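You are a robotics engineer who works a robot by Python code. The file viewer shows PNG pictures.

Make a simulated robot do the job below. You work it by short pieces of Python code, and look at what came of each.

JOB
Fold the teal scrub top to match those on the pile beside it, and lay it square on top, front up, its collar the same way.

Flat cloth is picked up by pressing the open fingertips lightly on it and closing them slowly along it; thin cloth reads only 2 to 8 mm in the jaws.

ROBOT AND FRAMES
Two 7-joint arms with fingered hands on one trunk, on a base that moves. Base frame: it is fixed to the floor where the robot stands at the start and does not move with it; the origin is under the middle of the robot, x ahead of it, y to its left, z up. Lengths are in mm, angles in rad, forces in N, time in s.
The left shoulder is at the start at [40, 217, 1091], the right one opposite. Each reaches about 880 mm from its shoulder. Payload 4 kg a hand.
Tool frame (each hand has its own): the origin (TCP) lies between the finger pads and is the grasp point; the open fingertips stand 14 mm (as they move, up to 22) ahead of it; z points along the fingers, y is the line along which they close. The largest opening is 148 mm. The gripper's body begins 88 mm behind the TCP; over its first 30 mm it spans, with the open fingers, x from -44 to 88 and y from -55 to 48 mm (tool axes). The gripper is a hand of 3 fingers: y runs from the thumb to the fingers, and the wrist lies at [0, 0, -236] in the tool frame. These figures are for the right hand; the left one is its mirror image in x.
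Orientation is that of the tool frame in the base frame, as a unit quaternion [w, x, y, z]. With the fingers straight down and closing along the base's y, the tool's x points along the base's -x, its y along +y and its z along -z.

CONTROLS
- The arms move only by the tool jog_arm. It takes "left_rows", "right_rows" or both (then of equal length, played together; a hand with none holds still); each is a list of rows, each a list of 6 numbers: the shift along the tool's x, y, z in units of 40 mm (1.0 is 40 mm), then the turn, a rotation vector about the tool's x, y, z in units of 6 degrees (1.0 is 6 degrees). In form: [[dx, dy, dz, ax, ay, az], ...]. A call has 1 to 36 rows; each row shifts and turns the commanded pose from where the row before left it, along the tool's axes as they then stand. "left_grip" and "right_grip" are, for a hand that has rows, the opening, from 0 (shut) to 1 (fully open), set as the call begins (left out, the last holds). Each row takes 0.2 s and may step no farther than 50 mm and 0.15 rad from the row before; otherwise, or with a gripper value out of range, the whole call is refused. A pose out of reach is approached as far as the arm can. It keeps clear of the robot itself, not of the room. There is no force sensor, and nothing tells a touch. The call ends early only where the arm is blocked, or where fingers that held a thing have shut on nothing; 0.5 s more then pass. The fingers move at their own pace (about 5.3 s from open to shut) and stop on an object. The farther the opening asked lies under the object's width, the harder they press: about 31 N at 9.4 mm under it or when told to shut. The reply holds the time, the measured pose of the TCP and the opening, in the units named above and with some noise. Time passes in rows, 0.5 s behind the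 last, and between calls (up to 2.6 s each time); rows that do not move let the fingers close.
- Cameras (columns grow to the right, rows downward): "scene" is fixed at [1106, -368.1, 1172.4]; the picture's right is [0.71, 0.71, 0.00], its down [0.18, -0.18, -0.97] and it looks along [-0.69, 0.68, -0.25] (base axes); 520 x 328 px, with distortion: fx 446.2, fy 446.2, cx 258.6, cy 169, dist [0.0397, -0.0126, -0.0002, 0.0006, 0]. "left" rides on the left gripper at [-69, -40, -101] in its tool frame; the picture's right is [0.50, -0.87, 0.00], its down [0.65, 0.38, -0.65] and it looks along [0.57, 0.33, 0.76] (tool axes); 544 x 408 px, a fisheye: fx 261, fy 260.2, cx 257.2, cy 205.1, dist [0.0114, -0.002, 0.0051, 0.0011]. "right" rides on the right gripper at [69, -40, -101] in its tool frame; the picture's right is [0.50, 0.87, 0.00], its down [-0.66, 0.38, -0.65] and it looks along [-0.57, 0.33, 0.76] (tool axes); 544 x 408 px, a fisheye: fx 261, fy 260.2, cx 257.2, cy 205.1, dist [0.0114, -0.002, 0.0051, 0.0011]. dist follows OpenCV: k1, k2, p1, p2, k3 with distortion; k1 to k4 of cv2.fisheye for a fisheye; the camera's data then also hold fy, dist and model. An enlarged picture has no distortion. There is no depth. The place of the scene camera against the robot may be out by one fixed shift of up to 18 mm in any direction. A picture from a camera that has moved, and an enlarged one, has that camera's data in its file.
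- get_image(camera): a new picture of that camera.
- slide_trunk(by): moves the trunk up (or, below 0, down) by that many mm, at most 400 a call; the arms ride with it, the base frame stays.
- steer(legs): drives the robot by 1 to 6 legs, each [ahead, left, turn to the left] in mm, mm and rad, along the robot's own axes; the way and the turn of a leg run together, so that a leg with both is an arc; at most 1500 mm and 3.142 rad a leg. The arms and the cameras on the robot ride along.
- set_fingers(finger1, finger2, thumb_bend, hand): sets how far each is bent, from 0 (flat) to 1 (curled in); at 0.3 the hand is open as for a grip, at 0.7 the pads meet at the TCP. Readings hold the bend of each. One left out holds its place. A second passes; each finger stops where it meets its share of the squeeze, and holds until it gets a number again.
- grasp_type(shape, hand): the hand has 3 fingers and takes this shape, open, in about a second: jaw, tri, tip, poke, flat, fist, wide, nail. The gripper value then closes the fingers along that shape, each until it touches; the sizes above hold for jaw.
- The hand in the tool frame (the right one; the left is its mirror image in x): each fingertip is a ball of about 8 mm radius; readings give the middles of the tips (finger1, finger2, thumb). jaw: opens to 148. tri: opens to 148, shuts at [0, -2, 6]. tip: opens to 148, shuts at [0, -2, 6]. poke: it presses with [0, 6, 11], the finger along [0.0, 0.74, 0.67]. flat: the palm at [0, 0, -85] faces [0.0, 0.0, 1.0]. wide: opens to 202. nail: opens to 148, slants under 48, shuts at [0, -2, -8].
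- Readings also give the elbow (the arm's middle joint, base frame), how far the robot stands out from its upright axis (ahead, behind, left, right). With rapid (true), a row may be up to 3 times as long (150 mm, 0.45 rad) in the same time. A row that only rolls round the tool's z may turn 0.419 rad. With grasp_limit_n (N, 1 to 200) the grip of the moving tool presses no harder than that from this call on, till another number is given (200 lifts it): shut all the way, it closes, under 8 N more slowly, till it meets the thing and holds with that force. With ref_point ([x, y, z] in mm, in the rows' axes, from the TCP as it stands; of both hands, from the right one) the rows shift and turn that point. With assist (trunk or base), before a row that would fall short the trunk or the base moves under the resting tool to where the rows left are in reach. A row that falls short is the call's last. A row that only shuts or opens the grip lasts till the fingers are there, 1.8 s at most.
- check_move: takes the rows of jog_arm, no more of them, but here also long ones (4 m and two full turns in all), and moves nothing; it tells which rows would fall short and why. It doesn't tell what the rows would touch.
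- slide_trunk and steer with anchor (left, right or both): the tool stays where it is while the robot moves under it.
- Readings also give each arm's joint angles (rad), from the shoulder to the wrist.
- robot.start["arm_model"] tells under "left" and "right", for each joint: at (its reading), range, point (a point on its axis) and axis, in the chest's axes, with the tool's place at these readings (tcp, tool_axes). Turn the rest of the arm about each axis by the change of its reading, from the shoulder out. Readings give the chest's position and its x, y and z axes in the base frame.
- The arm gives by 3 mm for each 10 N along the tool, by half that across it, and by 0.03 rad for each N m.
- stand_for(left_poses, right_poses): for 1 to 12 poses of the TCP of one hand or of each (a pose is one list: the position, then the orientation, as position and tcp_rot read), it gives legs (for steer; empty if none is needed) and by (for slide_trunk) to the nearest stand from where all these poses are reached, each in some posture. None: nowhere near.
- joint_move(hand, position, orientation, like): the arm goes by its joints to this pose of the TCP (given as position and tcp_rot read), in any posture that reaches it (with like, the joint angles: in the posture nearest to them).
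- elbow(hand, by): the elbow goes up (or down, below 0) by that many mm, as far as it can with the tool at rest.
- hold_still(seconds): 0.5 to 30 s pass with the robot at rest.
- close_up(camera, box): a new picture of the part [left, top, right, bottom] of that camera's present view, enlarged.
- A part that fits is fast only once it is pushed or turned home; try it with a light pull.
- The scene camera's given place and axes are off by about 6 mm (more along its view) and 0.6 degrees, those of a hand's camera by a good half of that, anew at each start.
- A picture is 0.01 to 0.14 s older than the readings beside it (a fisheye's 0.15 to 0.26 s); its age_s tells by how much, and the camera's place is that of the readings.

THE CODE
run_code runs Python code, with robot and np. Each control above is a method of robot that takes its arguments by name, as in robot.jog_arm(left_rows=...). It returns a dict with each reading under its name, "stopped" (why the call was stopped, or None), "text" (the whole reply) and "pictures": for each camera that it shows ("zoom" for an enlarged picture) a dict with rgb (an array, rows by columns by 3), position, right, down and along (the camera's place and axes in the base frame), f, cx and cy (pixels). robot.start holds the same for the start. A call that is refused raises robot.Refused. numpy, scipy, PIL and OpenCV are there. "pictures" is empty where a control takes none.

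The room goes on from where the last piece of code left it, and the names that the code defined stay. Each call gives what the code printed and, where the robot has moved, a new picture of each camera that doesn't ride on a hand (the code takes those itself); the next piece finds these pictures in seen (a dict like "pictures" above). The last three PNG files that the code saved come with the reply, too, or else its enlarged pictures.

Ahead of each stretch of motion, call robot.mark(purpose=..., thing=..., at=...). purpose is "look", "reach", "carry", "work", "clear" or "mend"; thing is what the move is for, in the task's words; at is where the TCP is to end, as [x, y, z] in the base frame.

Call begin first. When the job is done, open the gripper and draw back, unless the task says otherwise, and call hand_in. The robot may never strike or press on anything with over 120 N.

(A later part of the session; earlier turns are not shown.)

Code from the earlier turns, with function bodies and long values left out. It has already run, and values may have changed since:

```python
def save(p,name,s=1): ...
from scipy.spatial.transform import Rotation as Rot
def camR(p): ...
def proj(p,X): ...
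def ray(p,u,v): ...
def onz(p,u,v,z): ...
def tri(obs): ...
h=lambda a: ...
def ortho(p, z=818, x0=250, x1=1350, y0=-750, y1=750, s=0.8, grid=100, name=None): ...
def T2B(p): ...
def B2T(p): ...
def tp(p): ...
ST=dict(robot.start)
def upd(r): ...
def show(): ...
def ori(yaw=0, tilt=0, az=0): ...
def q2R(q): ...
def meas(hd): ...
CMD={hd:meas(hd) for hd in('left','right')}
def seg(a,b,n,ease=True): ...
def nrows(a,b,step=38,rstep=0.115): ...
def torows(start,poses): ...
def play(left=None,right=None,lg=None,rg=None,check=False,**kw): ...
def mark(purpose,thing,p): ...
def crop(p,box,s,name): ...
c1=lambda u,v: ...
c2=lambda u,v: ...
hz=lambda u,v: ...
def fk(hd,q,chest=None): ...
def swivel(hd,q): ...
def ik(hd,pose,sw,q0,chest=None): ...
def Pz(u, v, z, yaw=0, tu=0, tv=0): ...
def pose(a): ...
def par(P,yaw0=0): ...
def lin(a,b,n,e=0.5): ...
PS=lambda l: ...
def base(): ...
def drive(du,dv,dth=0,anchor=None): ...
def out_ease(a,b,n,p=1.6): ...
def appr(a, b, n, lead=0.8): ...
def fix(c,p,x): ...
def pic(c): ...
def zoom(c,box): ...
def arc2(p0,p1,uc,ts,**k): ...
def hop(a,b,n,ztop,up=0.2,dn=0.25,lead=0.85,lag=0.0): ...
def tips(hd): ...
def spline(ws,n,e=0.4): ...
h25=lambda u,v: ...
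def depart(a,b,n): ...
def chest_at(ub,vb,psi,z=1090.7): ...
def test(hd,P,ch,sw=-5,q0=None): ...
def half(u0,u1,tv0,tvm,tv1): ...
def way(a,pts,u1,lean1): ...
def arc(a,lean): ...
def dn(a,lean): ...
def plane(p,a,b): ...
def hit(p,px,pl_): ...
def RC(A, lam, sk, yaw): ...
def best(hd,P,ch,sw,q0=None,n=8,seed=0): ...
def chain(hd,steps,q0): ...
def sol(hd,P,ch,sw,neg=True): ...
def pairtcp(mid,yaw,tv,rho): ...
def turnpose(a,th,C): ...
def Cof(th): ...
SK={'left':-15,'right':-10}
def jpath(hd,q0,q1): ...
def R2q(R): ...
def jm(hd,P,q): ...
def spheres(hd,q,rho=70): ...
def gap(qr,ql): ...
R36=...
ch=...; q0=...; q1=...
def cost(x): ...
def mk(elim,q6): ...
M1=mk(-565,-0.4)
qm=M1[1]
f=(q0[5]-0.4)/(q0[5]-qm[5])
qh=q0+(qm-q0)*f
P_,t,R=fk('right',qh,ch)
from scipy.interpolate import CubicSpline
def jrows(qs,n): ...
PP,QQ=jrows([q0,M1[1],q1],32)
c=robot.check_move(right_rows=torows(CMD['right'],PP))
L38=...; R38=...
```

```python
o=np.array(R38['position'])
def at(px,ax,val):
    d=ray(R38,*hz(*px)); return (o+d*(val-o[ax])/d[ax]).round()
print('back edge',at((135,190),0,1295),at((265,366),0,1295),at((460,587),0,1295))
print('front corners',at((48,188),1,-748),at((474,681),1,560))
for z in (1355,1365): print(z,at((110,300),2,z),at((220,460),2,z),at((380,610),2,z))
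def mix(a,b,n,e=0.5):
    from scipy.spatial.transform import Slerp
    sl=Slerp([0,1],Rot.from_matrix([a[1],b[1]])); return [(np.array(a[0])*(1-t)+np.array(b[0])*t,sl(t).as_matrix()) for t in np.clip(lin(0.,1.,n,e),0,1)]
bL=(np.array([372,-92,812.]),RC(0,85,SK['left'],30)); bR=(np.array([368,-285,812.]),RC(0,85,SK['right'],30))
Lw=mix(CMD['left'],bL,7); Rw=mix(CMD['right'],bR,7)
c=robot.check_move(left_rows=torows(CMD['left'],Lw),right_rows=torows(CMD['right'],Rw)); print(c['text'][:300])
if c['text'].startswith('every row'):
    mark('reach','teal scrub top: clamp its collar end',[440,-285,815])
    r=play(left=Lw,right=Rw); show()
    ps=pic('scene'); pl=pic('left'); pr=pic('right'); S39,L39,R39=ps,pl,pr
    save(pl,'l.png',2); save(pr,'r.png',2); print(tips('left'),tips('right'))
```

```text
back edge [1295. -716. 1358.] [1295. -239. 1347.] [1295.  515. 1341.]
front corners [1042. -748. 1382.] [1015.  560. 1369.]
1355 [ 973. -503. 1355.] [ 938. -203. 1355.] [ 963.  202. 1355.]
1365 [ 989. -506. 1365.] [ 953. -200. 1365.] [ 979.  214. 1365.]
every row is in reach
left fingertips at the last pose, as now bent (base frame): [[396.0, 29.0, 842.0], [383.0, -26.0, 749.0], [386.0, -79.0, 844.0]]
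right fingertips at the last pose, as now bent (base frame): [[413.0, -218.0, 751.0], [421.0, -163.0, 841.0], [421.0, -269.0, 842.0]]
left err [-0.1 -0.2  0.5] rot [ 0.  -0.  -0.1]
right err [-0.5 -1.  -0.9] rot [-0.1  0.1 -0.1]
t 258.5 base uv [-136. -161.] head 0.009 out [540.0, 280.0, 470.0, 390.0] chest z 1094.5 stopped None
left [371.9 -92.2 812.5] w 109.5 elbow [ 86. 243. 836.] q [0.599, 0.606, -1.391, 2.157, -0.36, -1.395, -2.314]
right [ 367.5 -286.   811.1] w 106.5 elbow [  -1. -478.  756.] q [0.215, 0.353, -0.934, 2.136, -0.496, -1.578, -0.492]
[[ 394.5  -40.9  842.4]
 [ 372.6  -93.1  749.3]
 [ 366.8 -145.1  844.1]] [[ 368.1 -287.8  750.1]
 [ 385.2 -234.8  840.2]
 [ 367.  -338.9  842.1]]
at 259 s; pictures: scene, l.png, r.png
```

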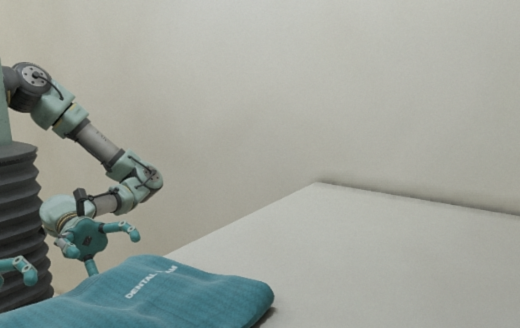

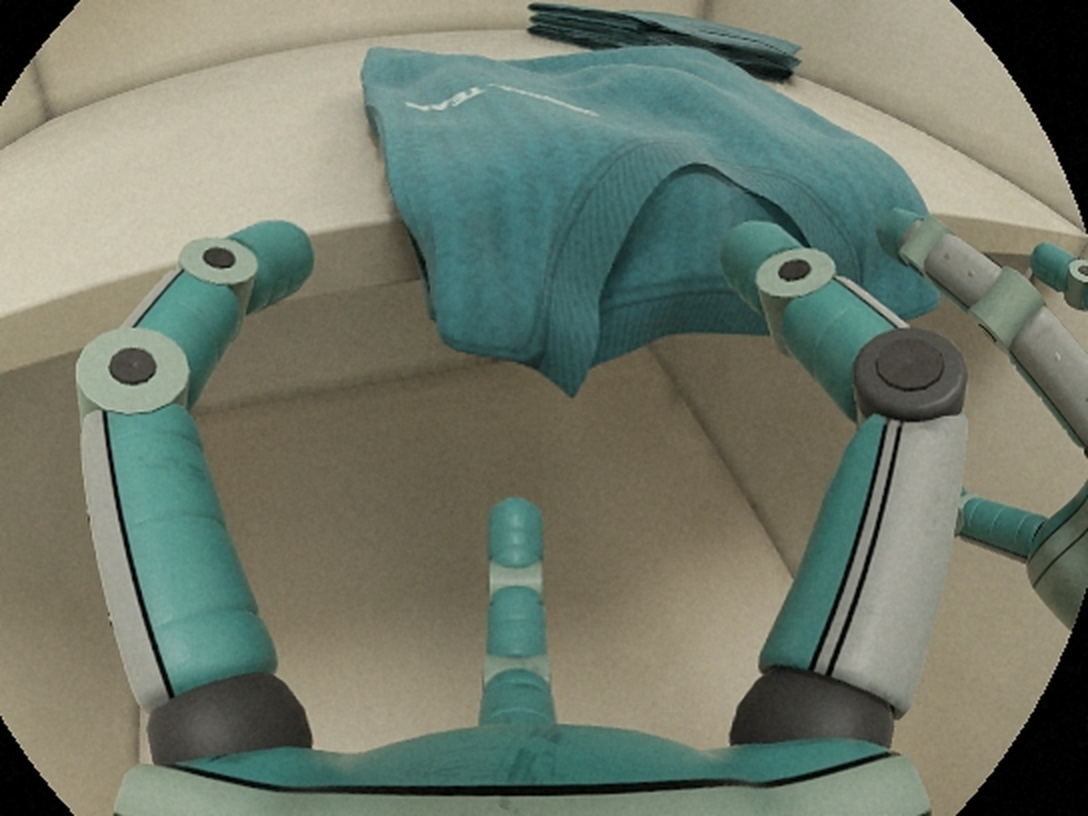

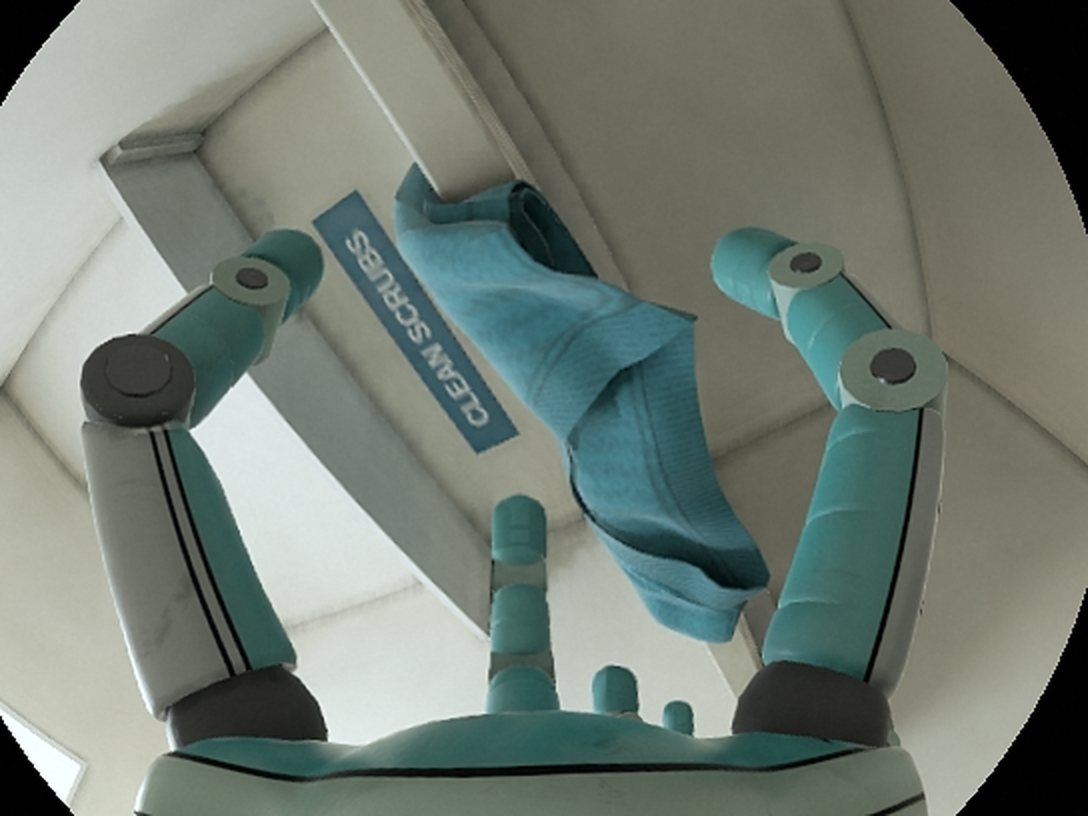

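```python
Zr=zoom('right',[190,70,360,240]); save(Zr,'z1.png',2)
Zl=zoom('left',[170,80,310,220]); save(Zl,'z2.png',2)
for nm,obs in (('R collar pt',[(R39,697,321),(R38,850,209)]),('L collar pt',[(L39,573,398),(L38,584,388),(R39,770,587)]),
               ('R shoulder',[(R39,507,226),(R38,740,114)]),('L shoulder',[(L39,445,345),(L38,497,360),(R39,728,641)]),
               ('R hem',[(R39,522,180),(R38,691,100)]),('L hem',[(L39,430,318),(L38,476,320)])):
    X,e=tri([(p,*hz(a,b)) for p,a,b in obs]); print(nm,X.round(),e)
o=np.array(R39['position']); d=ray(R39,*hz(430,165)); print('table top edge',(o+d*(818-o[2])/d[2]).round())
for px in ((400,0),(505,165),(425,0),(528,170)):
    d=ray(R39,*hz(*px)); print('table face',px,(o+d*(459-o[0])/d[0]).round())
for nm,obs in (('shelf RF',[(R39,103,158),(R38,45,187)]),('shelf back',[(R39,195,152),(R38,133,190)])):
    print(nm,tri([(p,*hz(a,b)) for p,a,b in obs]))
```

```text
R collar pt [ 398. -265.  761.] [array([-0.6, -1.2]), array([0.6, 0.9])]
L collar pt [ 403. -122.  770.] [array([-0.1,  2.4]), array([-0.7,  1.4]), array([-2.8, -1.2])]
R shoulder [ 396. -317.  797.] [array([-0.2, -0.3]), array([0.1, 0.2])]
L shoulder [407. -80. 799.] [array([1.1, 2.2]), array([-1.1, -0.3]), array([-1. , -0.2])]
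R hem [ 435. -324.  788.] [array([-0.5, -0.9]), array([0.4, 0.8])]
L hem [435. -78. 791.] [array([ 0.2, -0.1]), array([-0.1,  0.1])]
table top edge [ 468. -345.  818.]
table face (400, 0) [ 459. -409.  792.]
table face (505, 165) [ 459. -330.  792.]
table face (425, 0) [ 459. -403.  784.]
table face (528, 170) [ 459. -324.  785.]
shelf RF (array([1038.71097191, -752.19617608, 1383.47343559]), [array([0., 0.]), array([-0., -0.])])
shelf back (array([1315.07864143, -724.9906955 , 1370.37261473]), [array([-0.2, -0.2]), array([0.2, 0.2])])
at 259 s; pictures: z1.png, z2.png
```

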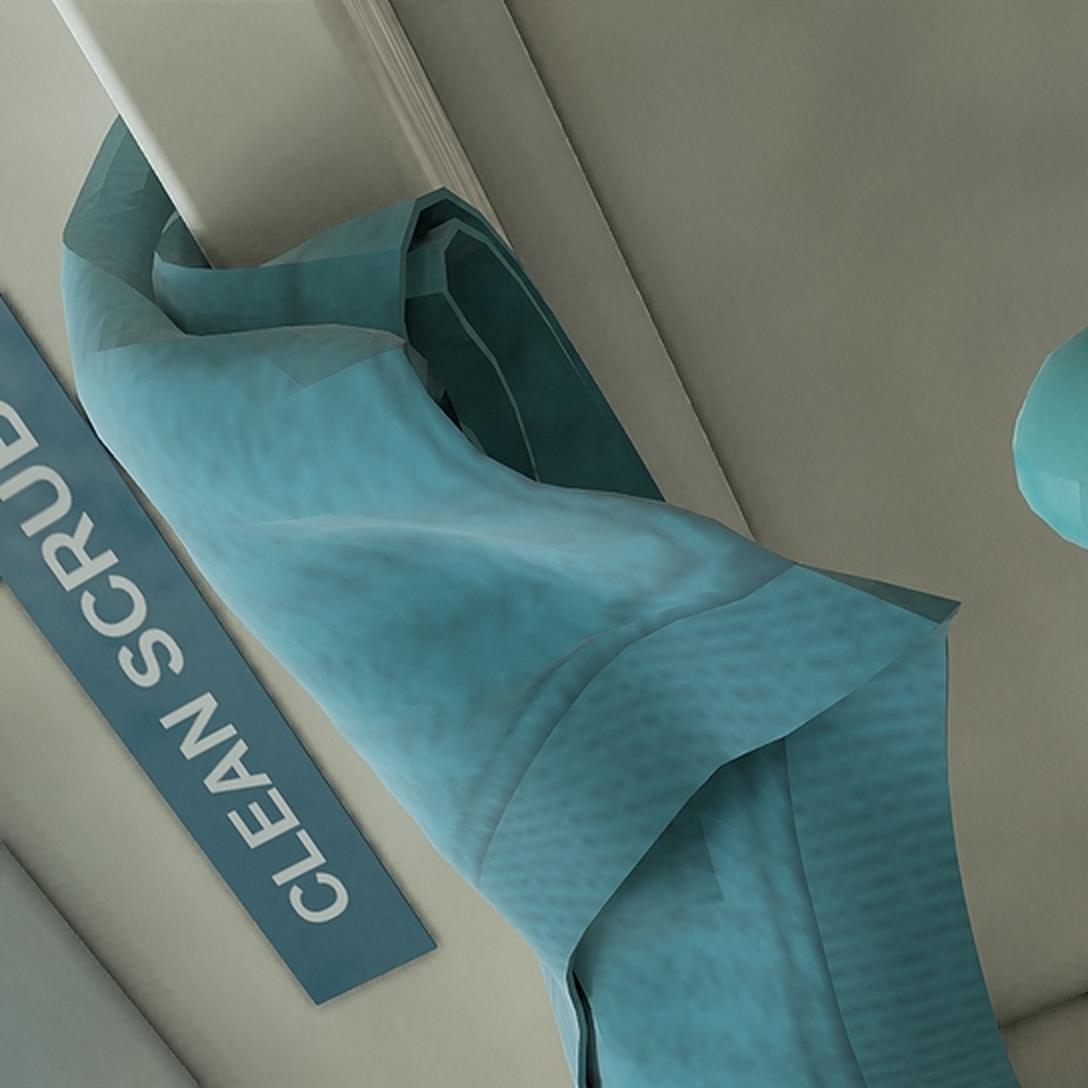

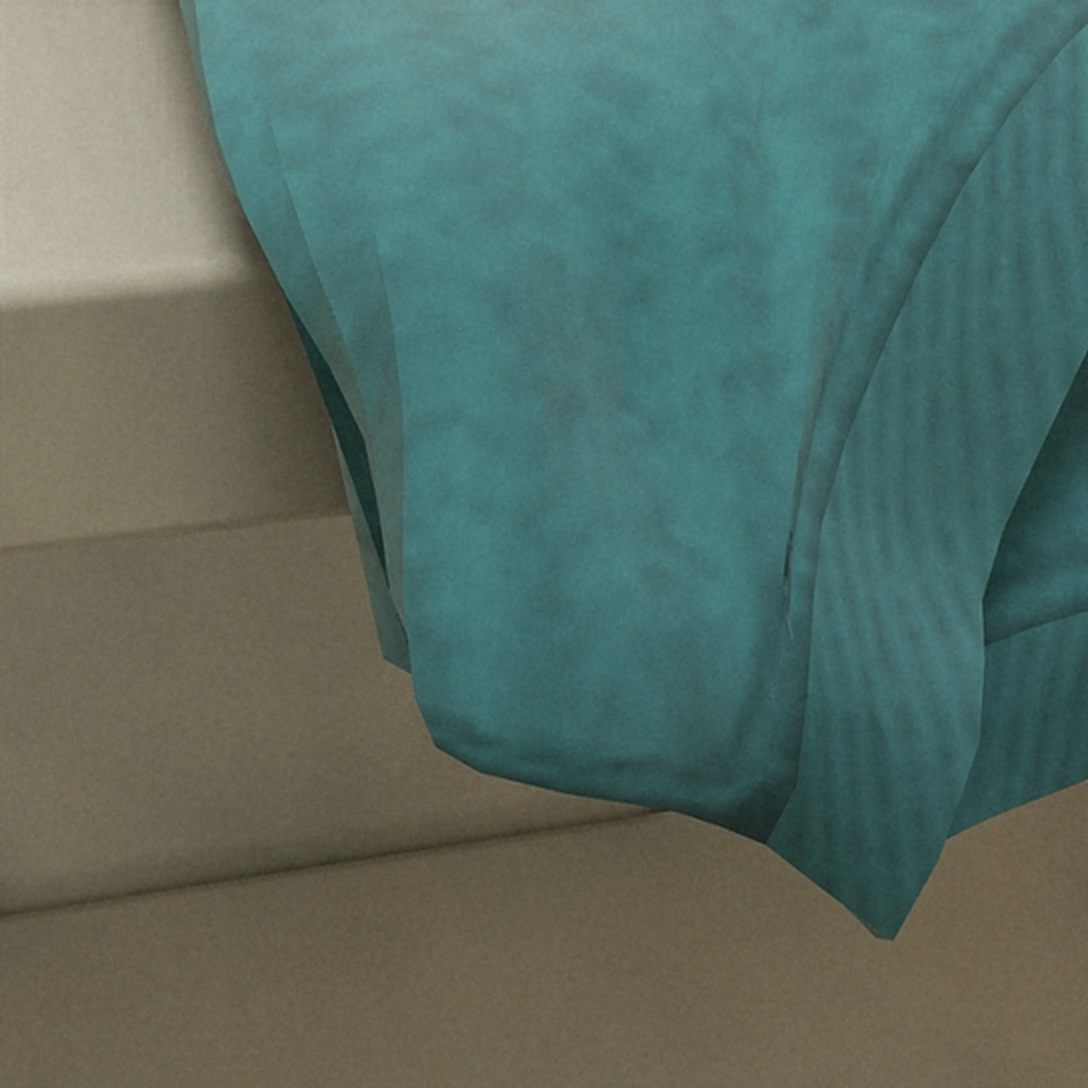

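```python
def lowtip(hd,rho):
    s=1 if hd=='right' else 0
    # the finger that is lowest at roll 30
    return np.array([0.866*rho,0.5*rho,6]) if hd=='right' else np.array([0.866*rho,0.5*rho,6])
for hd in('left','right'):
    T=np.array(ST[hd+'_fingertips']); i=np.argmin(tips(hd)[:,2]); print(hd,T[i],lowtip(hd,ST[hd+'_width']/2+8).round(1))
def bytip(hd,tip,rho,lam=85,A=0):
    R=RC(A,lam,SK[hd],30); return (np.array(tip,float)-R@lowtip(hd,rho),R)
VC={'left':-111,'right':-290}
G={hd:bytip(hd,[447.5,VC[hd],765],66) for hd in VC}; print({h_:G[h_][0].round() for h_ in G})
W={}
for hd in VC:
    m=bytip(hd,[392,VC[hd]+(4 if hd=='left' else 0),759],66)
    W[hd]=mix(CMD[hd],m,4,0.2)+mix(m,G[hd],6,0.5)
c=robot.check_move(left_rows=torows(CMD['left'],W['left']),right_rows=torows(CMD['right'],W['right'])); print(c['text'][:300])
if c['text'].startswith('every row'):
    r=play(left=W['left'],right=W['right'],lg=0.785,rg=0.785); show()
    ps=pic('scene'); pl=pic('left'); pr=pic('right'); S40,L40,R40=ps,pl,pr
    save(pl,'l.png',2); save(pr,'r.png',2); print(tips('left'),tips('right'))
```

```text
left [54.1 32.1  6.2] [54.3 31.4  6. ]
right [52.9 29.8  6.3] [53.  30.6  6. ]
{'left': array([ 447., -109.,  831.]), 'right': array([ 447., -289.,  831.])}
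every row is in reach
left fingertips at the last pose, as now bent (base frame): [[473.0, 25.0, 862.0], [460.0, -30.0, 768.0], [464.0, -83.0, 863.0]]
right fingertips at the last pose, as now bent (base frame): [[492.0, -208.0, 770.0], [499.0, -153.0, 860.0], [500.0, -259.0, 862.0]]
left err [ 0.  -0.3  1. ] rot [ 0.  -0.  -0.1]
right err [-0.3 -1.  -0.6] rot [-0.2  0.2 -0. ]
t 261.6 base uv [-136. -161.] head 0.009 out [620.0, 280.0, 440.0, 380.0] chest z 1094.5 stopped None
left [ 447.5 -109.7  832.3] w 113.8 elbow [133. 218. 858.] q [0.75, 0.527, -1.351, 1.979, -0.25, -1.279, -2.349]
right [ 447.  -290.   830.7] w 113.2 elbow [  58. -468.  775.] q [0.384, 0.321, -0.859, 1.979, -0.375, -1.484, -0.545]
[[ 470.9  -56.1  863.6]
 [ 447.  -111.4  765.7]
 [ 441.7 -166.3  866. ]] [[ 447.3 -291.8  764. ]
 [ 466.1 -234.6  861.8]
 [ 446.  -347.5  863.8]]
at 262 s; pictures: scene, l.png, r.png
```

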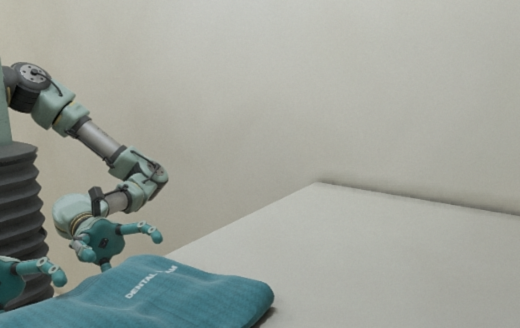

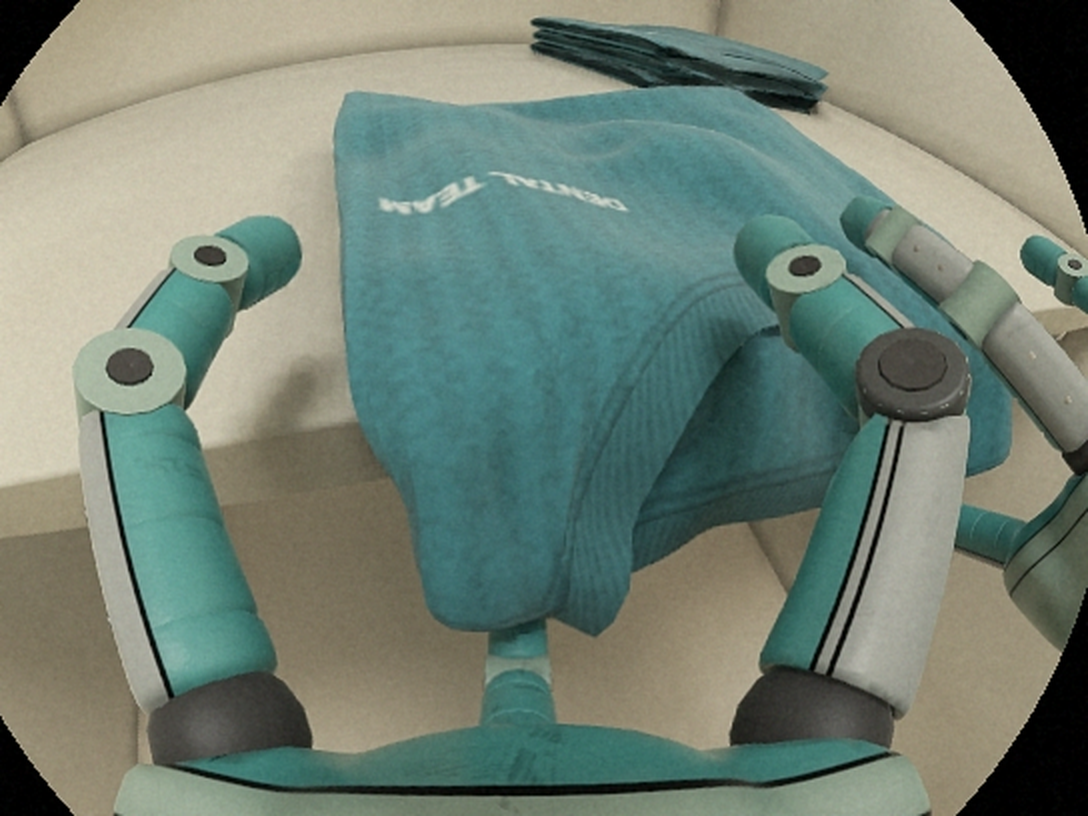

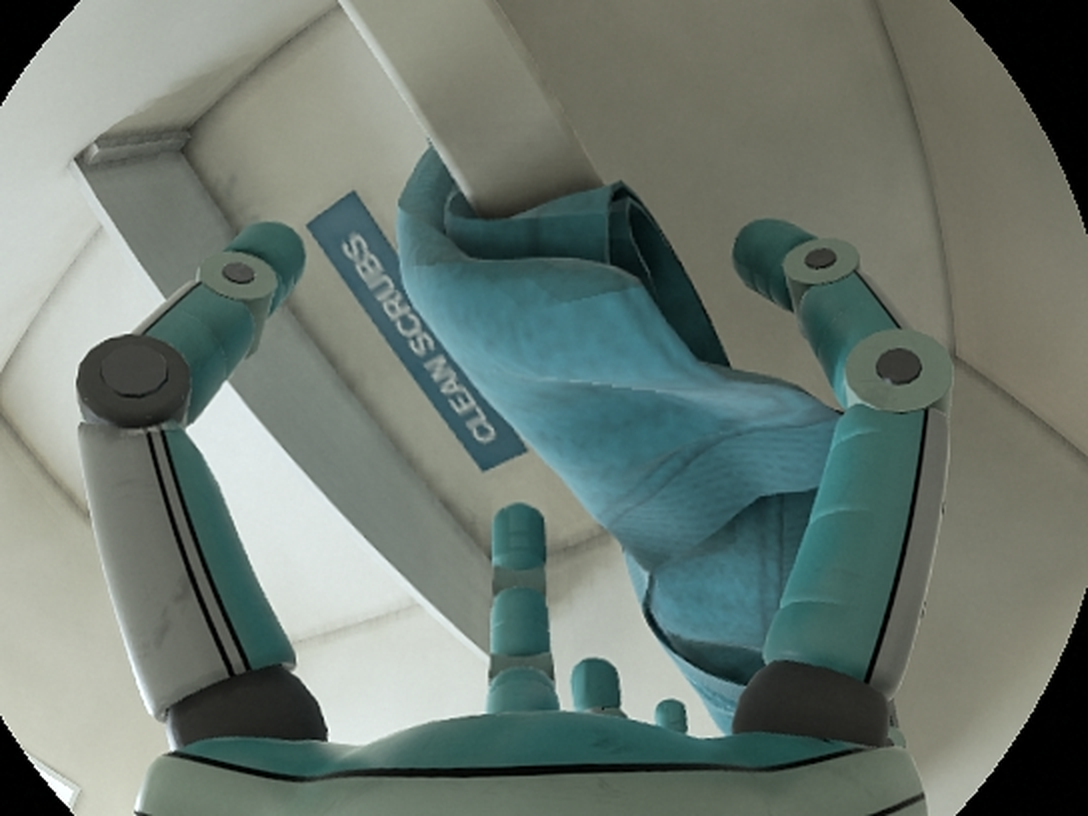

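```python
P=plane(R39,(535,185),(598,275))
for px in [(640,205),(680,265),(705,312),(728,362)]: print('hem',px,hit(R40,px,P).round())
print(tri([(R39,*hz(522,180)),(R40,*hz(622,181)),(R38,*hz(691,100))]))
P=plane(R39,(400,0),(505,165))
for px in [(497,0),(550,90),(603,180)]: print('table low edge',hit(R40,px,P).round())
P=plane(R38,(545,0),(600,108))
for px in [(340,0),(400,95),(465,200)]: print('table top edge',hit(R40,px,P).round())
print(onz(L40,*hz(300,428),818).round(),onz(L40,*hz(50,476),818).round())
```

```text
hem (640, 205) [ 452. -314.  785.]
hem (680, 265) [ 447. -298.  783.]
hem (705, 312) [ 449. -284.  782.]
hem (728, 362) [ 455. -264.  780.]
(array([ 435.10794727, -324.01138802,  788.6070791 ]), [array([-0.6, -0.6]), array([ 0. , -0.9]), array([0.5, 1. ])])
table low edge [ 443. -369.  791.]
table low edge [ 447. -347.  791.]
table low edge [ 443. -324.  791.]
table top edge [ 445. -388.  818.]
table top edge [ 448. -362.  819.]
table top edge [ 450. -334.  820.]
[460. -53. 818.] [460.  35. 818.]
at 262 s; pictures: none, as the robot has not moved
```

```python
print([onz(R36,*hz(*px),818).round() for px in((475,0),(505,45),(875,305),(1070,195))],[onz(L40,*hz(*px),818).round() for px in((1040,320),)])
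def tipway(hd,pts,rho,n):
    ws=spline([np.r_[p[0],VC[hd],p[1],0,0,0] for p in pts],n,0.4)
    return [bytip(hd,w[:3],rho) for w in ws]
pts=[(447.5,765),(460,768),(464,774),(460,779),(450,781.5),(447,787)]
W={hd:tipway(hd,pts,65,9) for hd in VC}
print([w[0].round() for w in W['right']])
r=play(left=W['left'],right=W['right']); show()
pl=pic('left'); pr=pic('right'); L41,R41=pl,pr
save(pl,'l.png',2); save(pr,'r.png',2); print(tips('left'),tips('right'))
```

```text
[array([ 456., -348.,  818.]), array([ 457., -336.,  818.]), array([ 398., -215.,  818.]), array([ 301., -214.,  818.])] [array([ 450., -432.,  818.])]
[array([ 451., -289.,  830.]), array([ 455., -289.,  831.]), array([ 460., -289.,  833.]), array([ 464., -289.,  838.]), array([ 462., -289.,  843.]), array([ 456., -289.,  845.]), array([ 451., -289.,  846.]), array([ 448., -289.,  849.]), array([ 447., -289.,  852.])]
left err [-0.4  0.3  0.3] rot [ 0.  -0.  -0.1]
right err [-0.1 -1.4 -0.9] rot [-0.1  0.1 -0.1]
t 264.0 base uv [-136. -161.] head 0.009 out [620.0, 280.0, 440.0, 380.0] chest z 1094.7 stopped None
left [ 446.5 -109.2  852.6] w 113.8 elbow [138. 220. 865.] q [0.773, 0.532, -1.333, 2.03, -0.183, -1.318, -2.382]
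right [ 446.7 -290.4  851.4] w 113.2 elbow [  65. -467.  778.] q [0.407, 0.318, -0.845, 2.03, -0.318, -1.532, -0.585]
[[ 469.9  -55.5  883.9]
 [ 445.9 -110.8  786. ]
 [ 440.7 -165.7  886.3]] [[ 447.  -292.1  784.7]
 [ 465.8 -235.1  882.6]
 [ 445.5 -348.   884.4]]
at 264 s; pictures: scene, l.png, r.png
```

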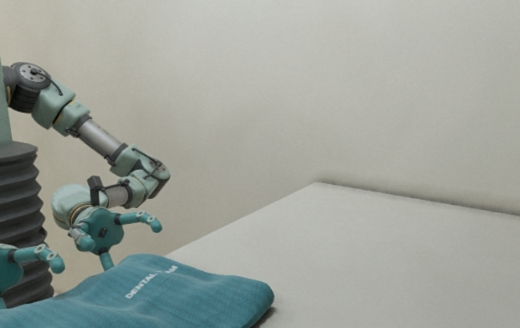

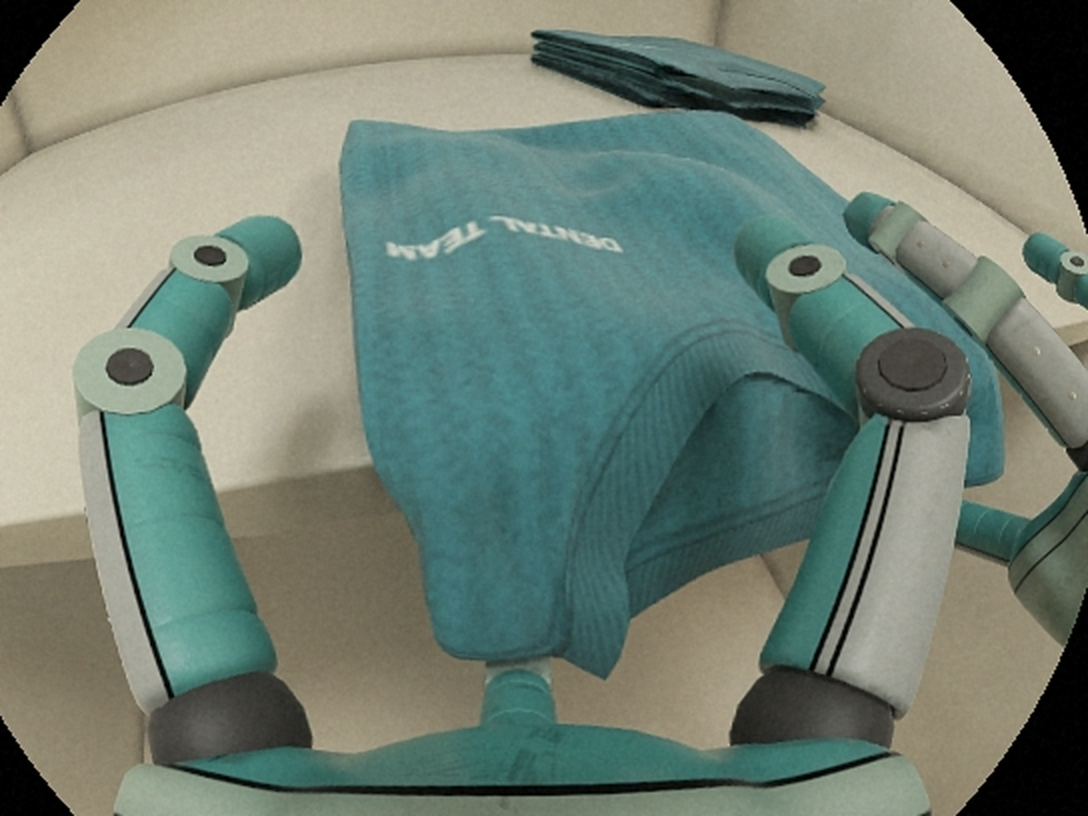

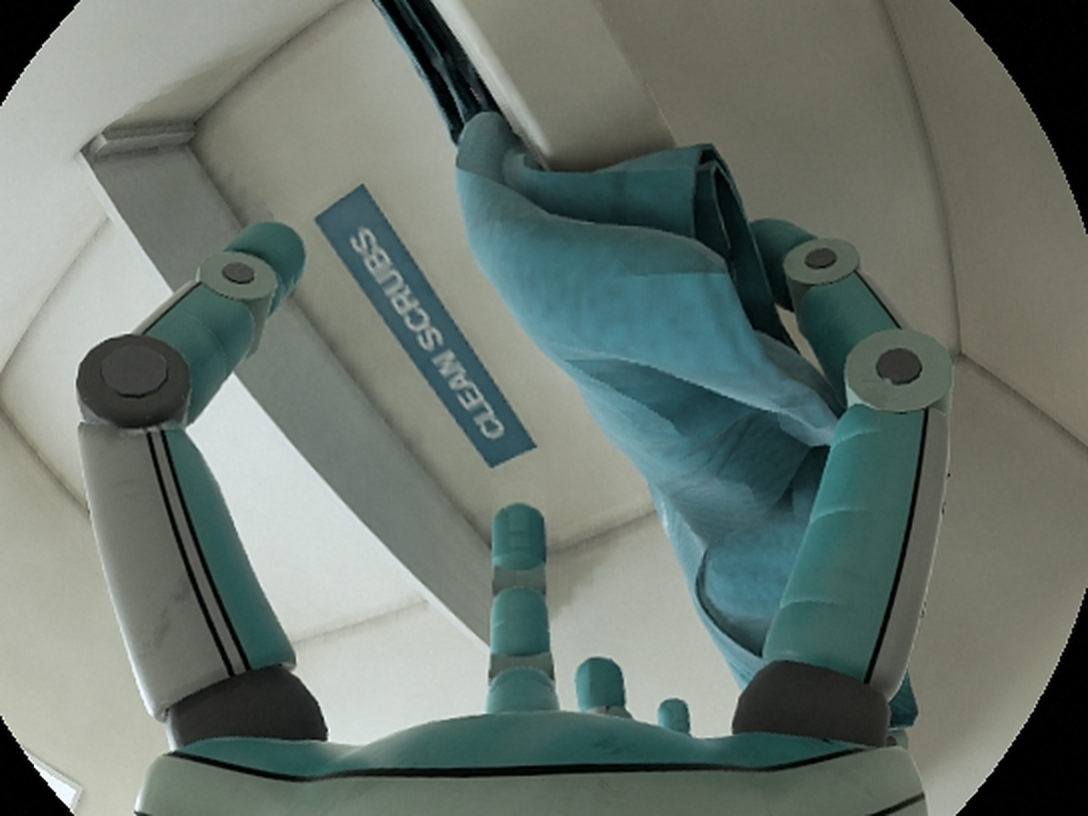

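```python
Zr=zoom('right',[320,60,440,180]); save(Zr,'z1.png',1.5)
n=13; W={}
for hd in VC:
    W[hd]=[]
    for i in range(1,n+1):
        t=i/n; rho=65+(31-65)*t; z=787+(829-787)*t
        W[hd].append(bytip(hd,[446.5,VC[hd],z],rho))
mark('reach','teal scrub top: clamp all layers at both shoulders',W['right'][-1][0])
r=play(left=W['left'],right=W['right'],lg=0.31,rg=0.31,grasp_limit_n=12); show()
pl=pic('left'); pr=pic('right'); L42,R42=pl,pr
save(pl,'l.png',2); save(pr,'r.png',2); print(tips('left'),tips('right'))
```

```text
left err [-0.4 -0.5  0.2] rot [ 0.  -0.  -0.1]
right err [-0.4  0.  -1.1] rot [-0.1  0.1 -0.1]
t 267.5 base uv [-136. -161.] head 0.009 out [600.0, 280.0, 440.0, 380.0] chest z 1094.7 stopped None
left [ 443.  -110.   860.6] w 46.8 elbow [139. 220. 866.] q [0.777, 0.534, -1.325, 2.058, -0.157, -1.344, -2.396]
right [ 443.  -288.9  859.3] w 45.5 elbow [  66. -465.  778.] q [0.407, 0.311, -0.838, 2.056, -0.302, -1.555, -0.606]
[[ 457.4  -85.   875.1]
 [ 446.2 -112.   829.1]
 [ 442.8 -137.4  875.9]] [[ 446.6 -289.7  828. ]
 [ 455.  -264.2  874.5]
 [ 445.1 -315.5  873.8]]
at 268 s; pictures: scene, z1.png, l.png, r.png
```

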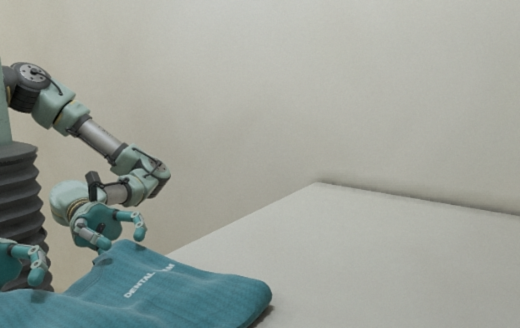

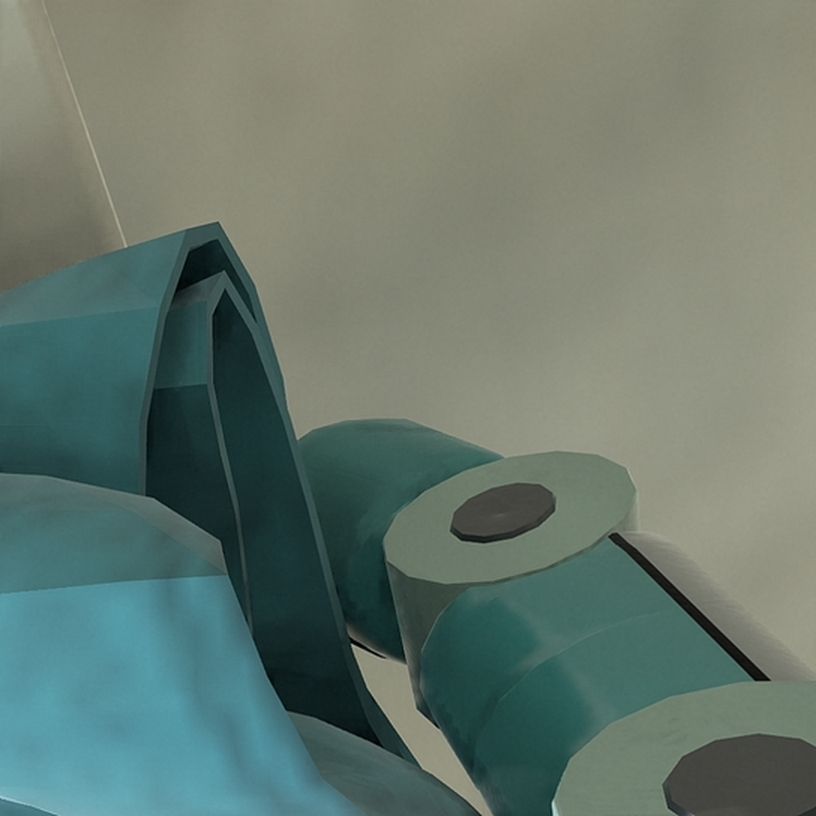

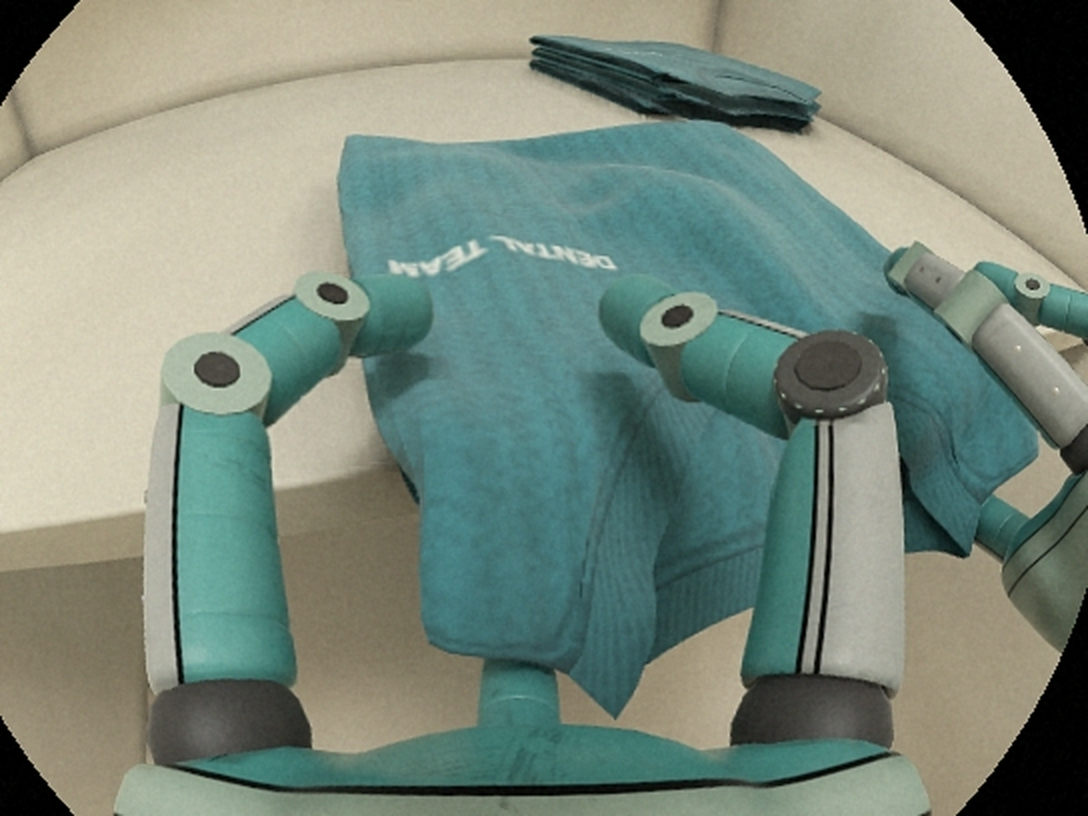

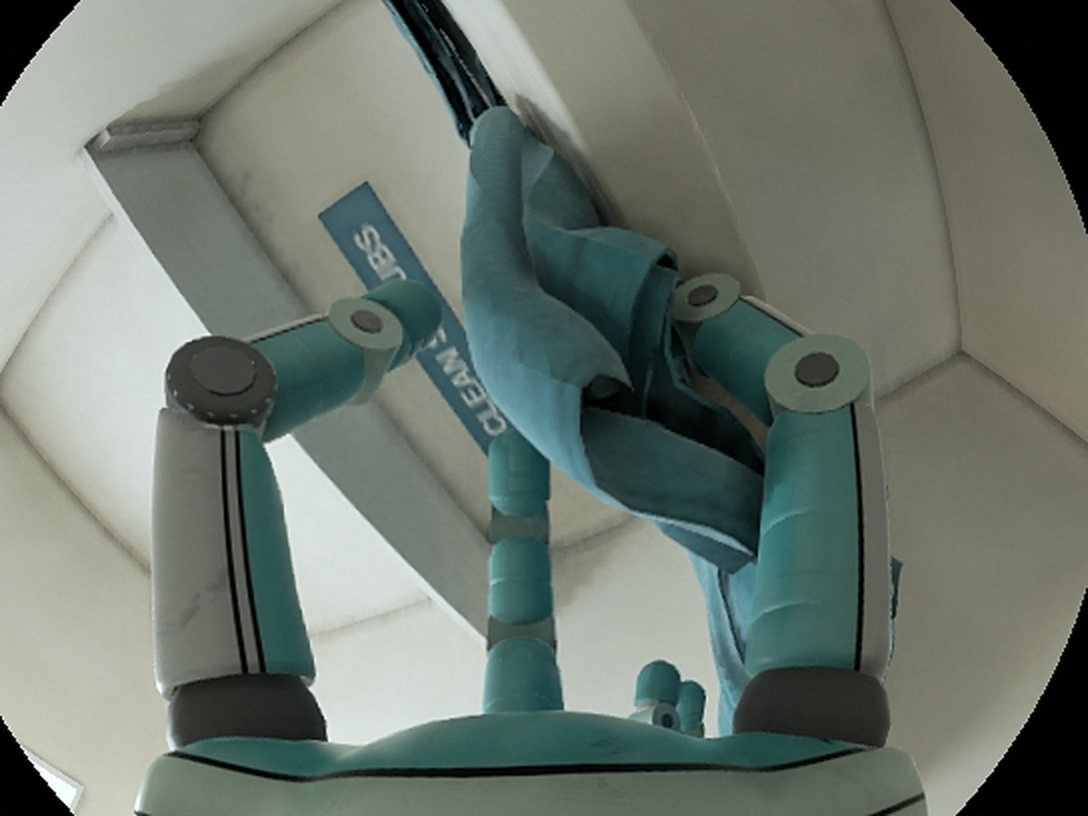

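```python
Zr=zoom('right',[280,90,400,240]); save(Zr,'z1.png',1.5)
W={hd:[bytip(hd,[446.5+16*t,VC[hd],829+1.5*t],31) for t in lin(0.,1.,4,0.5)] for hd in VC}
r=play(left=W['left'],right=W['right']); show()
pl=pic('left'); pr=pic('right'); L43,R43=pl,pr
Zr=zoom('right',[280,90,400,240]); save(Zr,'z2.png',1.5)
save(pl,'l.png',2); print(tips('left'),tips('right'))
```

```text
left err [-2.   0.1  1.2] rot [ 0.   0.1 -0.1]
right err [-2.5  0.3  0.5] rot [-0.1  0.3  0.1]
t 269.1 base uv [-137. -161.] head 0.009 out [620.0, 280.0, 440.0, 380.0] chest z 1094.7 stopped None
left [ 457.4 -109.4  863.1] w 46.0 elbow [147. 219. 873.] q [0.806, 0.529, -1.321, 2.014, -0.141, -1.306, -2.398]
right [ 456.8 -288.6  862.4] w 45.0 elbow [  76. -462.  782.] q [0.438, 0.302, -0.827, 2.016, -0.283, -1.534, -0.613]
[[ 471.9  -84.5  877.5]
 [ 460.  -111.9  833.2]
 [ 457.3 -136.8  878.4]] [[ 459.4 -288.9  833.3]
 [ 468.8 -263.9  877.6]
 [ 460.1 -315.9  877.3]]
at 269 s; pictures: scene, z1.png, z2.png, l.png
```

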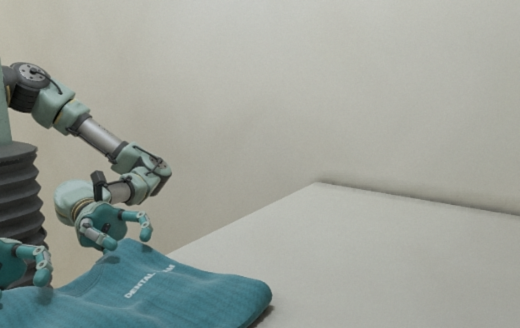

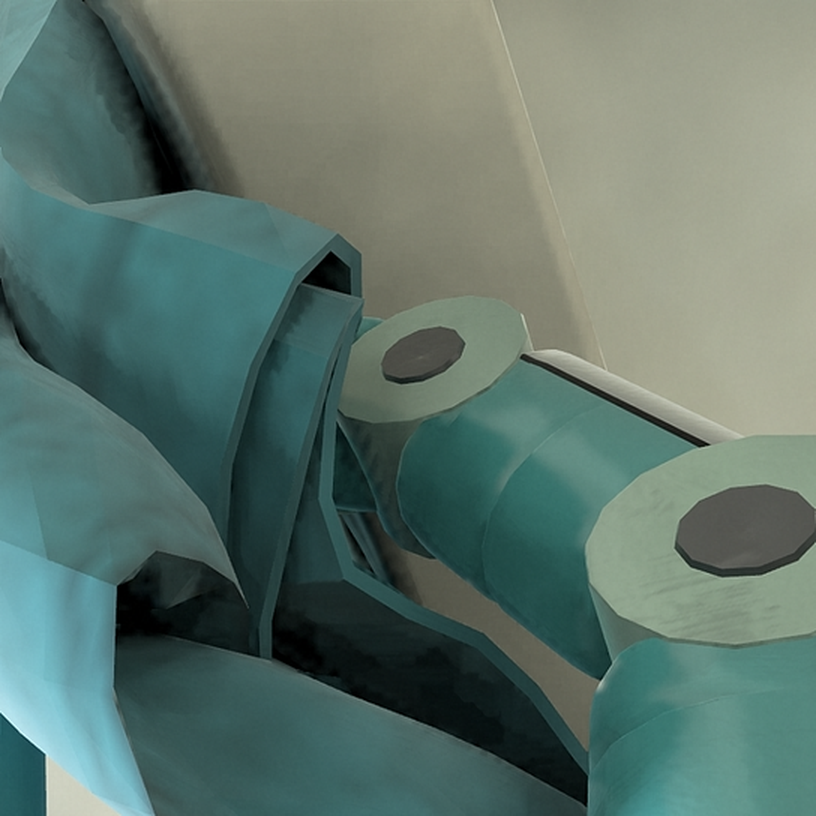

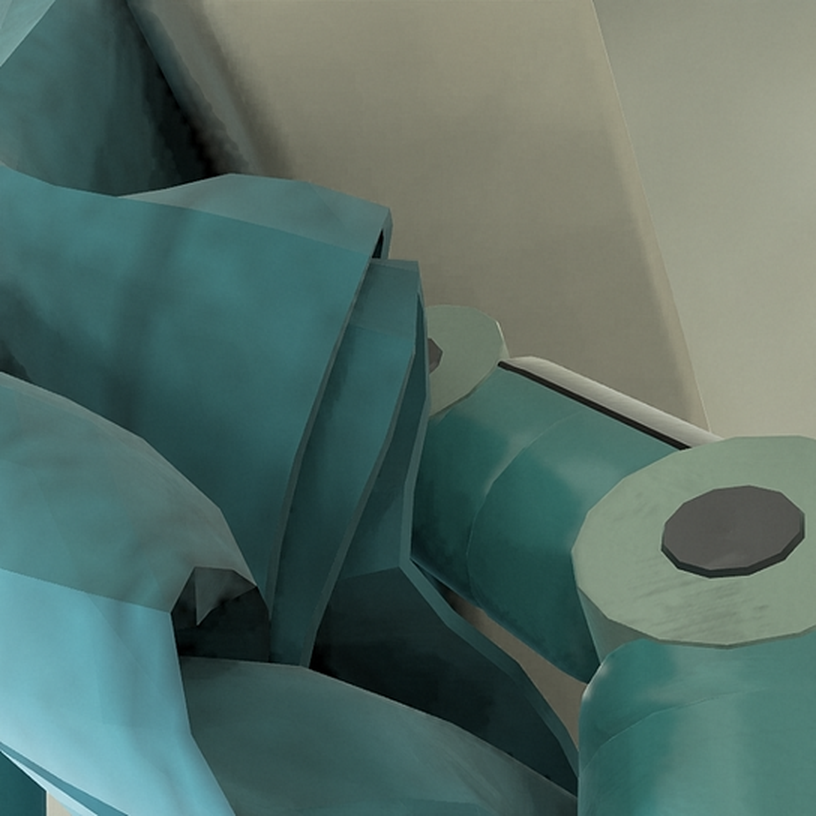

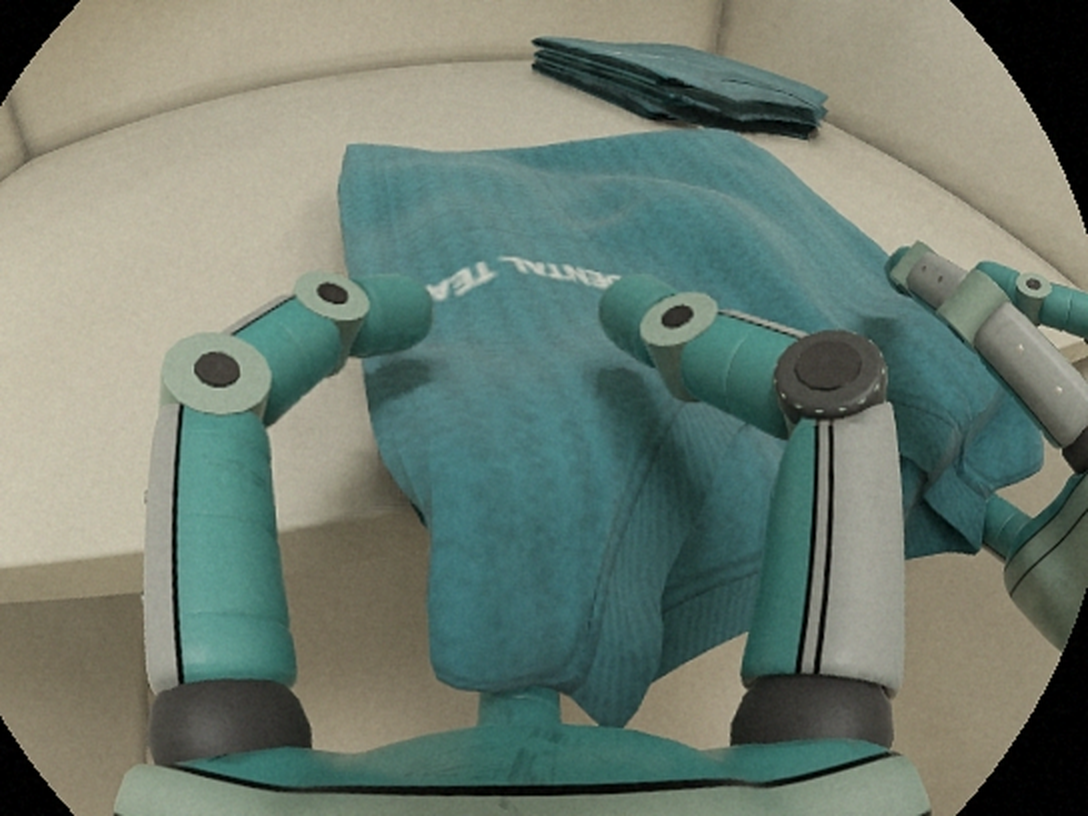

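```python
W={}
for hd in VC:
    p,R=CMD[hd]; W[hd]=mix(CMD[hd],(p+[-1.5,0,1],R),2)+[(p+[-1.5,0,1],R)]*6
r=play(left=W['left'],right=W['right'],lg=0.0,rg=0.0,grasp_limit_n=12); show()
W={hd:mix(CMD[hd],(CMD[hd][0]+[22,0,75],RC(0,75,SK[hd],30)),7,0.6) for hd in VC}
mark('carry','teal scrub top, folded: onto the pile',[875,-495,900])
r=play(left=W['left'],right=W['right']); show()
ps=pic('scene'); pl=pic('left'); pr=pic('right'); S44,L44,R44=ps,pl,pr
save(pl,'l.png',2); save(pr,'r.png',2); print(tips('left'),tips('right'))
```

```text
left err [-0.3  0.3  0.3] rot [0.  0.  0.1]
right err [-0.   0.6 -0.8] rot [-0.1  0.1 -0.1]
t 273.0 base uv [-136. -161.] head 0.009 out [610.0, 280.0, 440.0, 380.0] chest z 1094.7 stopped None
left [ 457.7 -109.1  863.2] w 0.0 elbow [146. 219. 872.] q [0.805, 0.531, -1.321, 2.018, -0.145, -1.309, -2.398]
right [ 457.8 -288.4  862.1] w 0.0 elbow [  76. -462.  782.] q [0.436, 0.302, -0.829, 2.016, -0.288, -1.534, -0.611]
left err [-0.9 -0.1  0.7] rot [-0.1  0.  -0. ]
right err [-0.4  0.2 -0.2] rot [ 0.  -0.1 -0.1]
t 275.1 base uv [-136. -161.] head 0.009 out [640.0, 280.0, 440.0, 330.0] chest z 1094.7 stopped None
left [ 479.  -109.6  938.6] w 0.0 elbow [190. 214. 929.] q [1.014, 0.511, -1.197, 2.103, 0.426, -1.511, -2.515]
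right [ 479.5 -288.7  937.7] w 0.0 elbow [ 132. -416.  810.] q [0.602, 0.164, -0.63, 2.101, 0.154, -1.864, -0.855]
[[ 488.5 -103.9  940.6]
 [ 482.5 -111.4  921.5]
 [ 484.8 -117.9  941.2]] [[ 481.5 -289.1  920.5]
 [ 488.5 -282.6  939.1]
 [ 484.9 -296.9  940.2]]
at 275 s; pictures: scene, l.png, r.png
```

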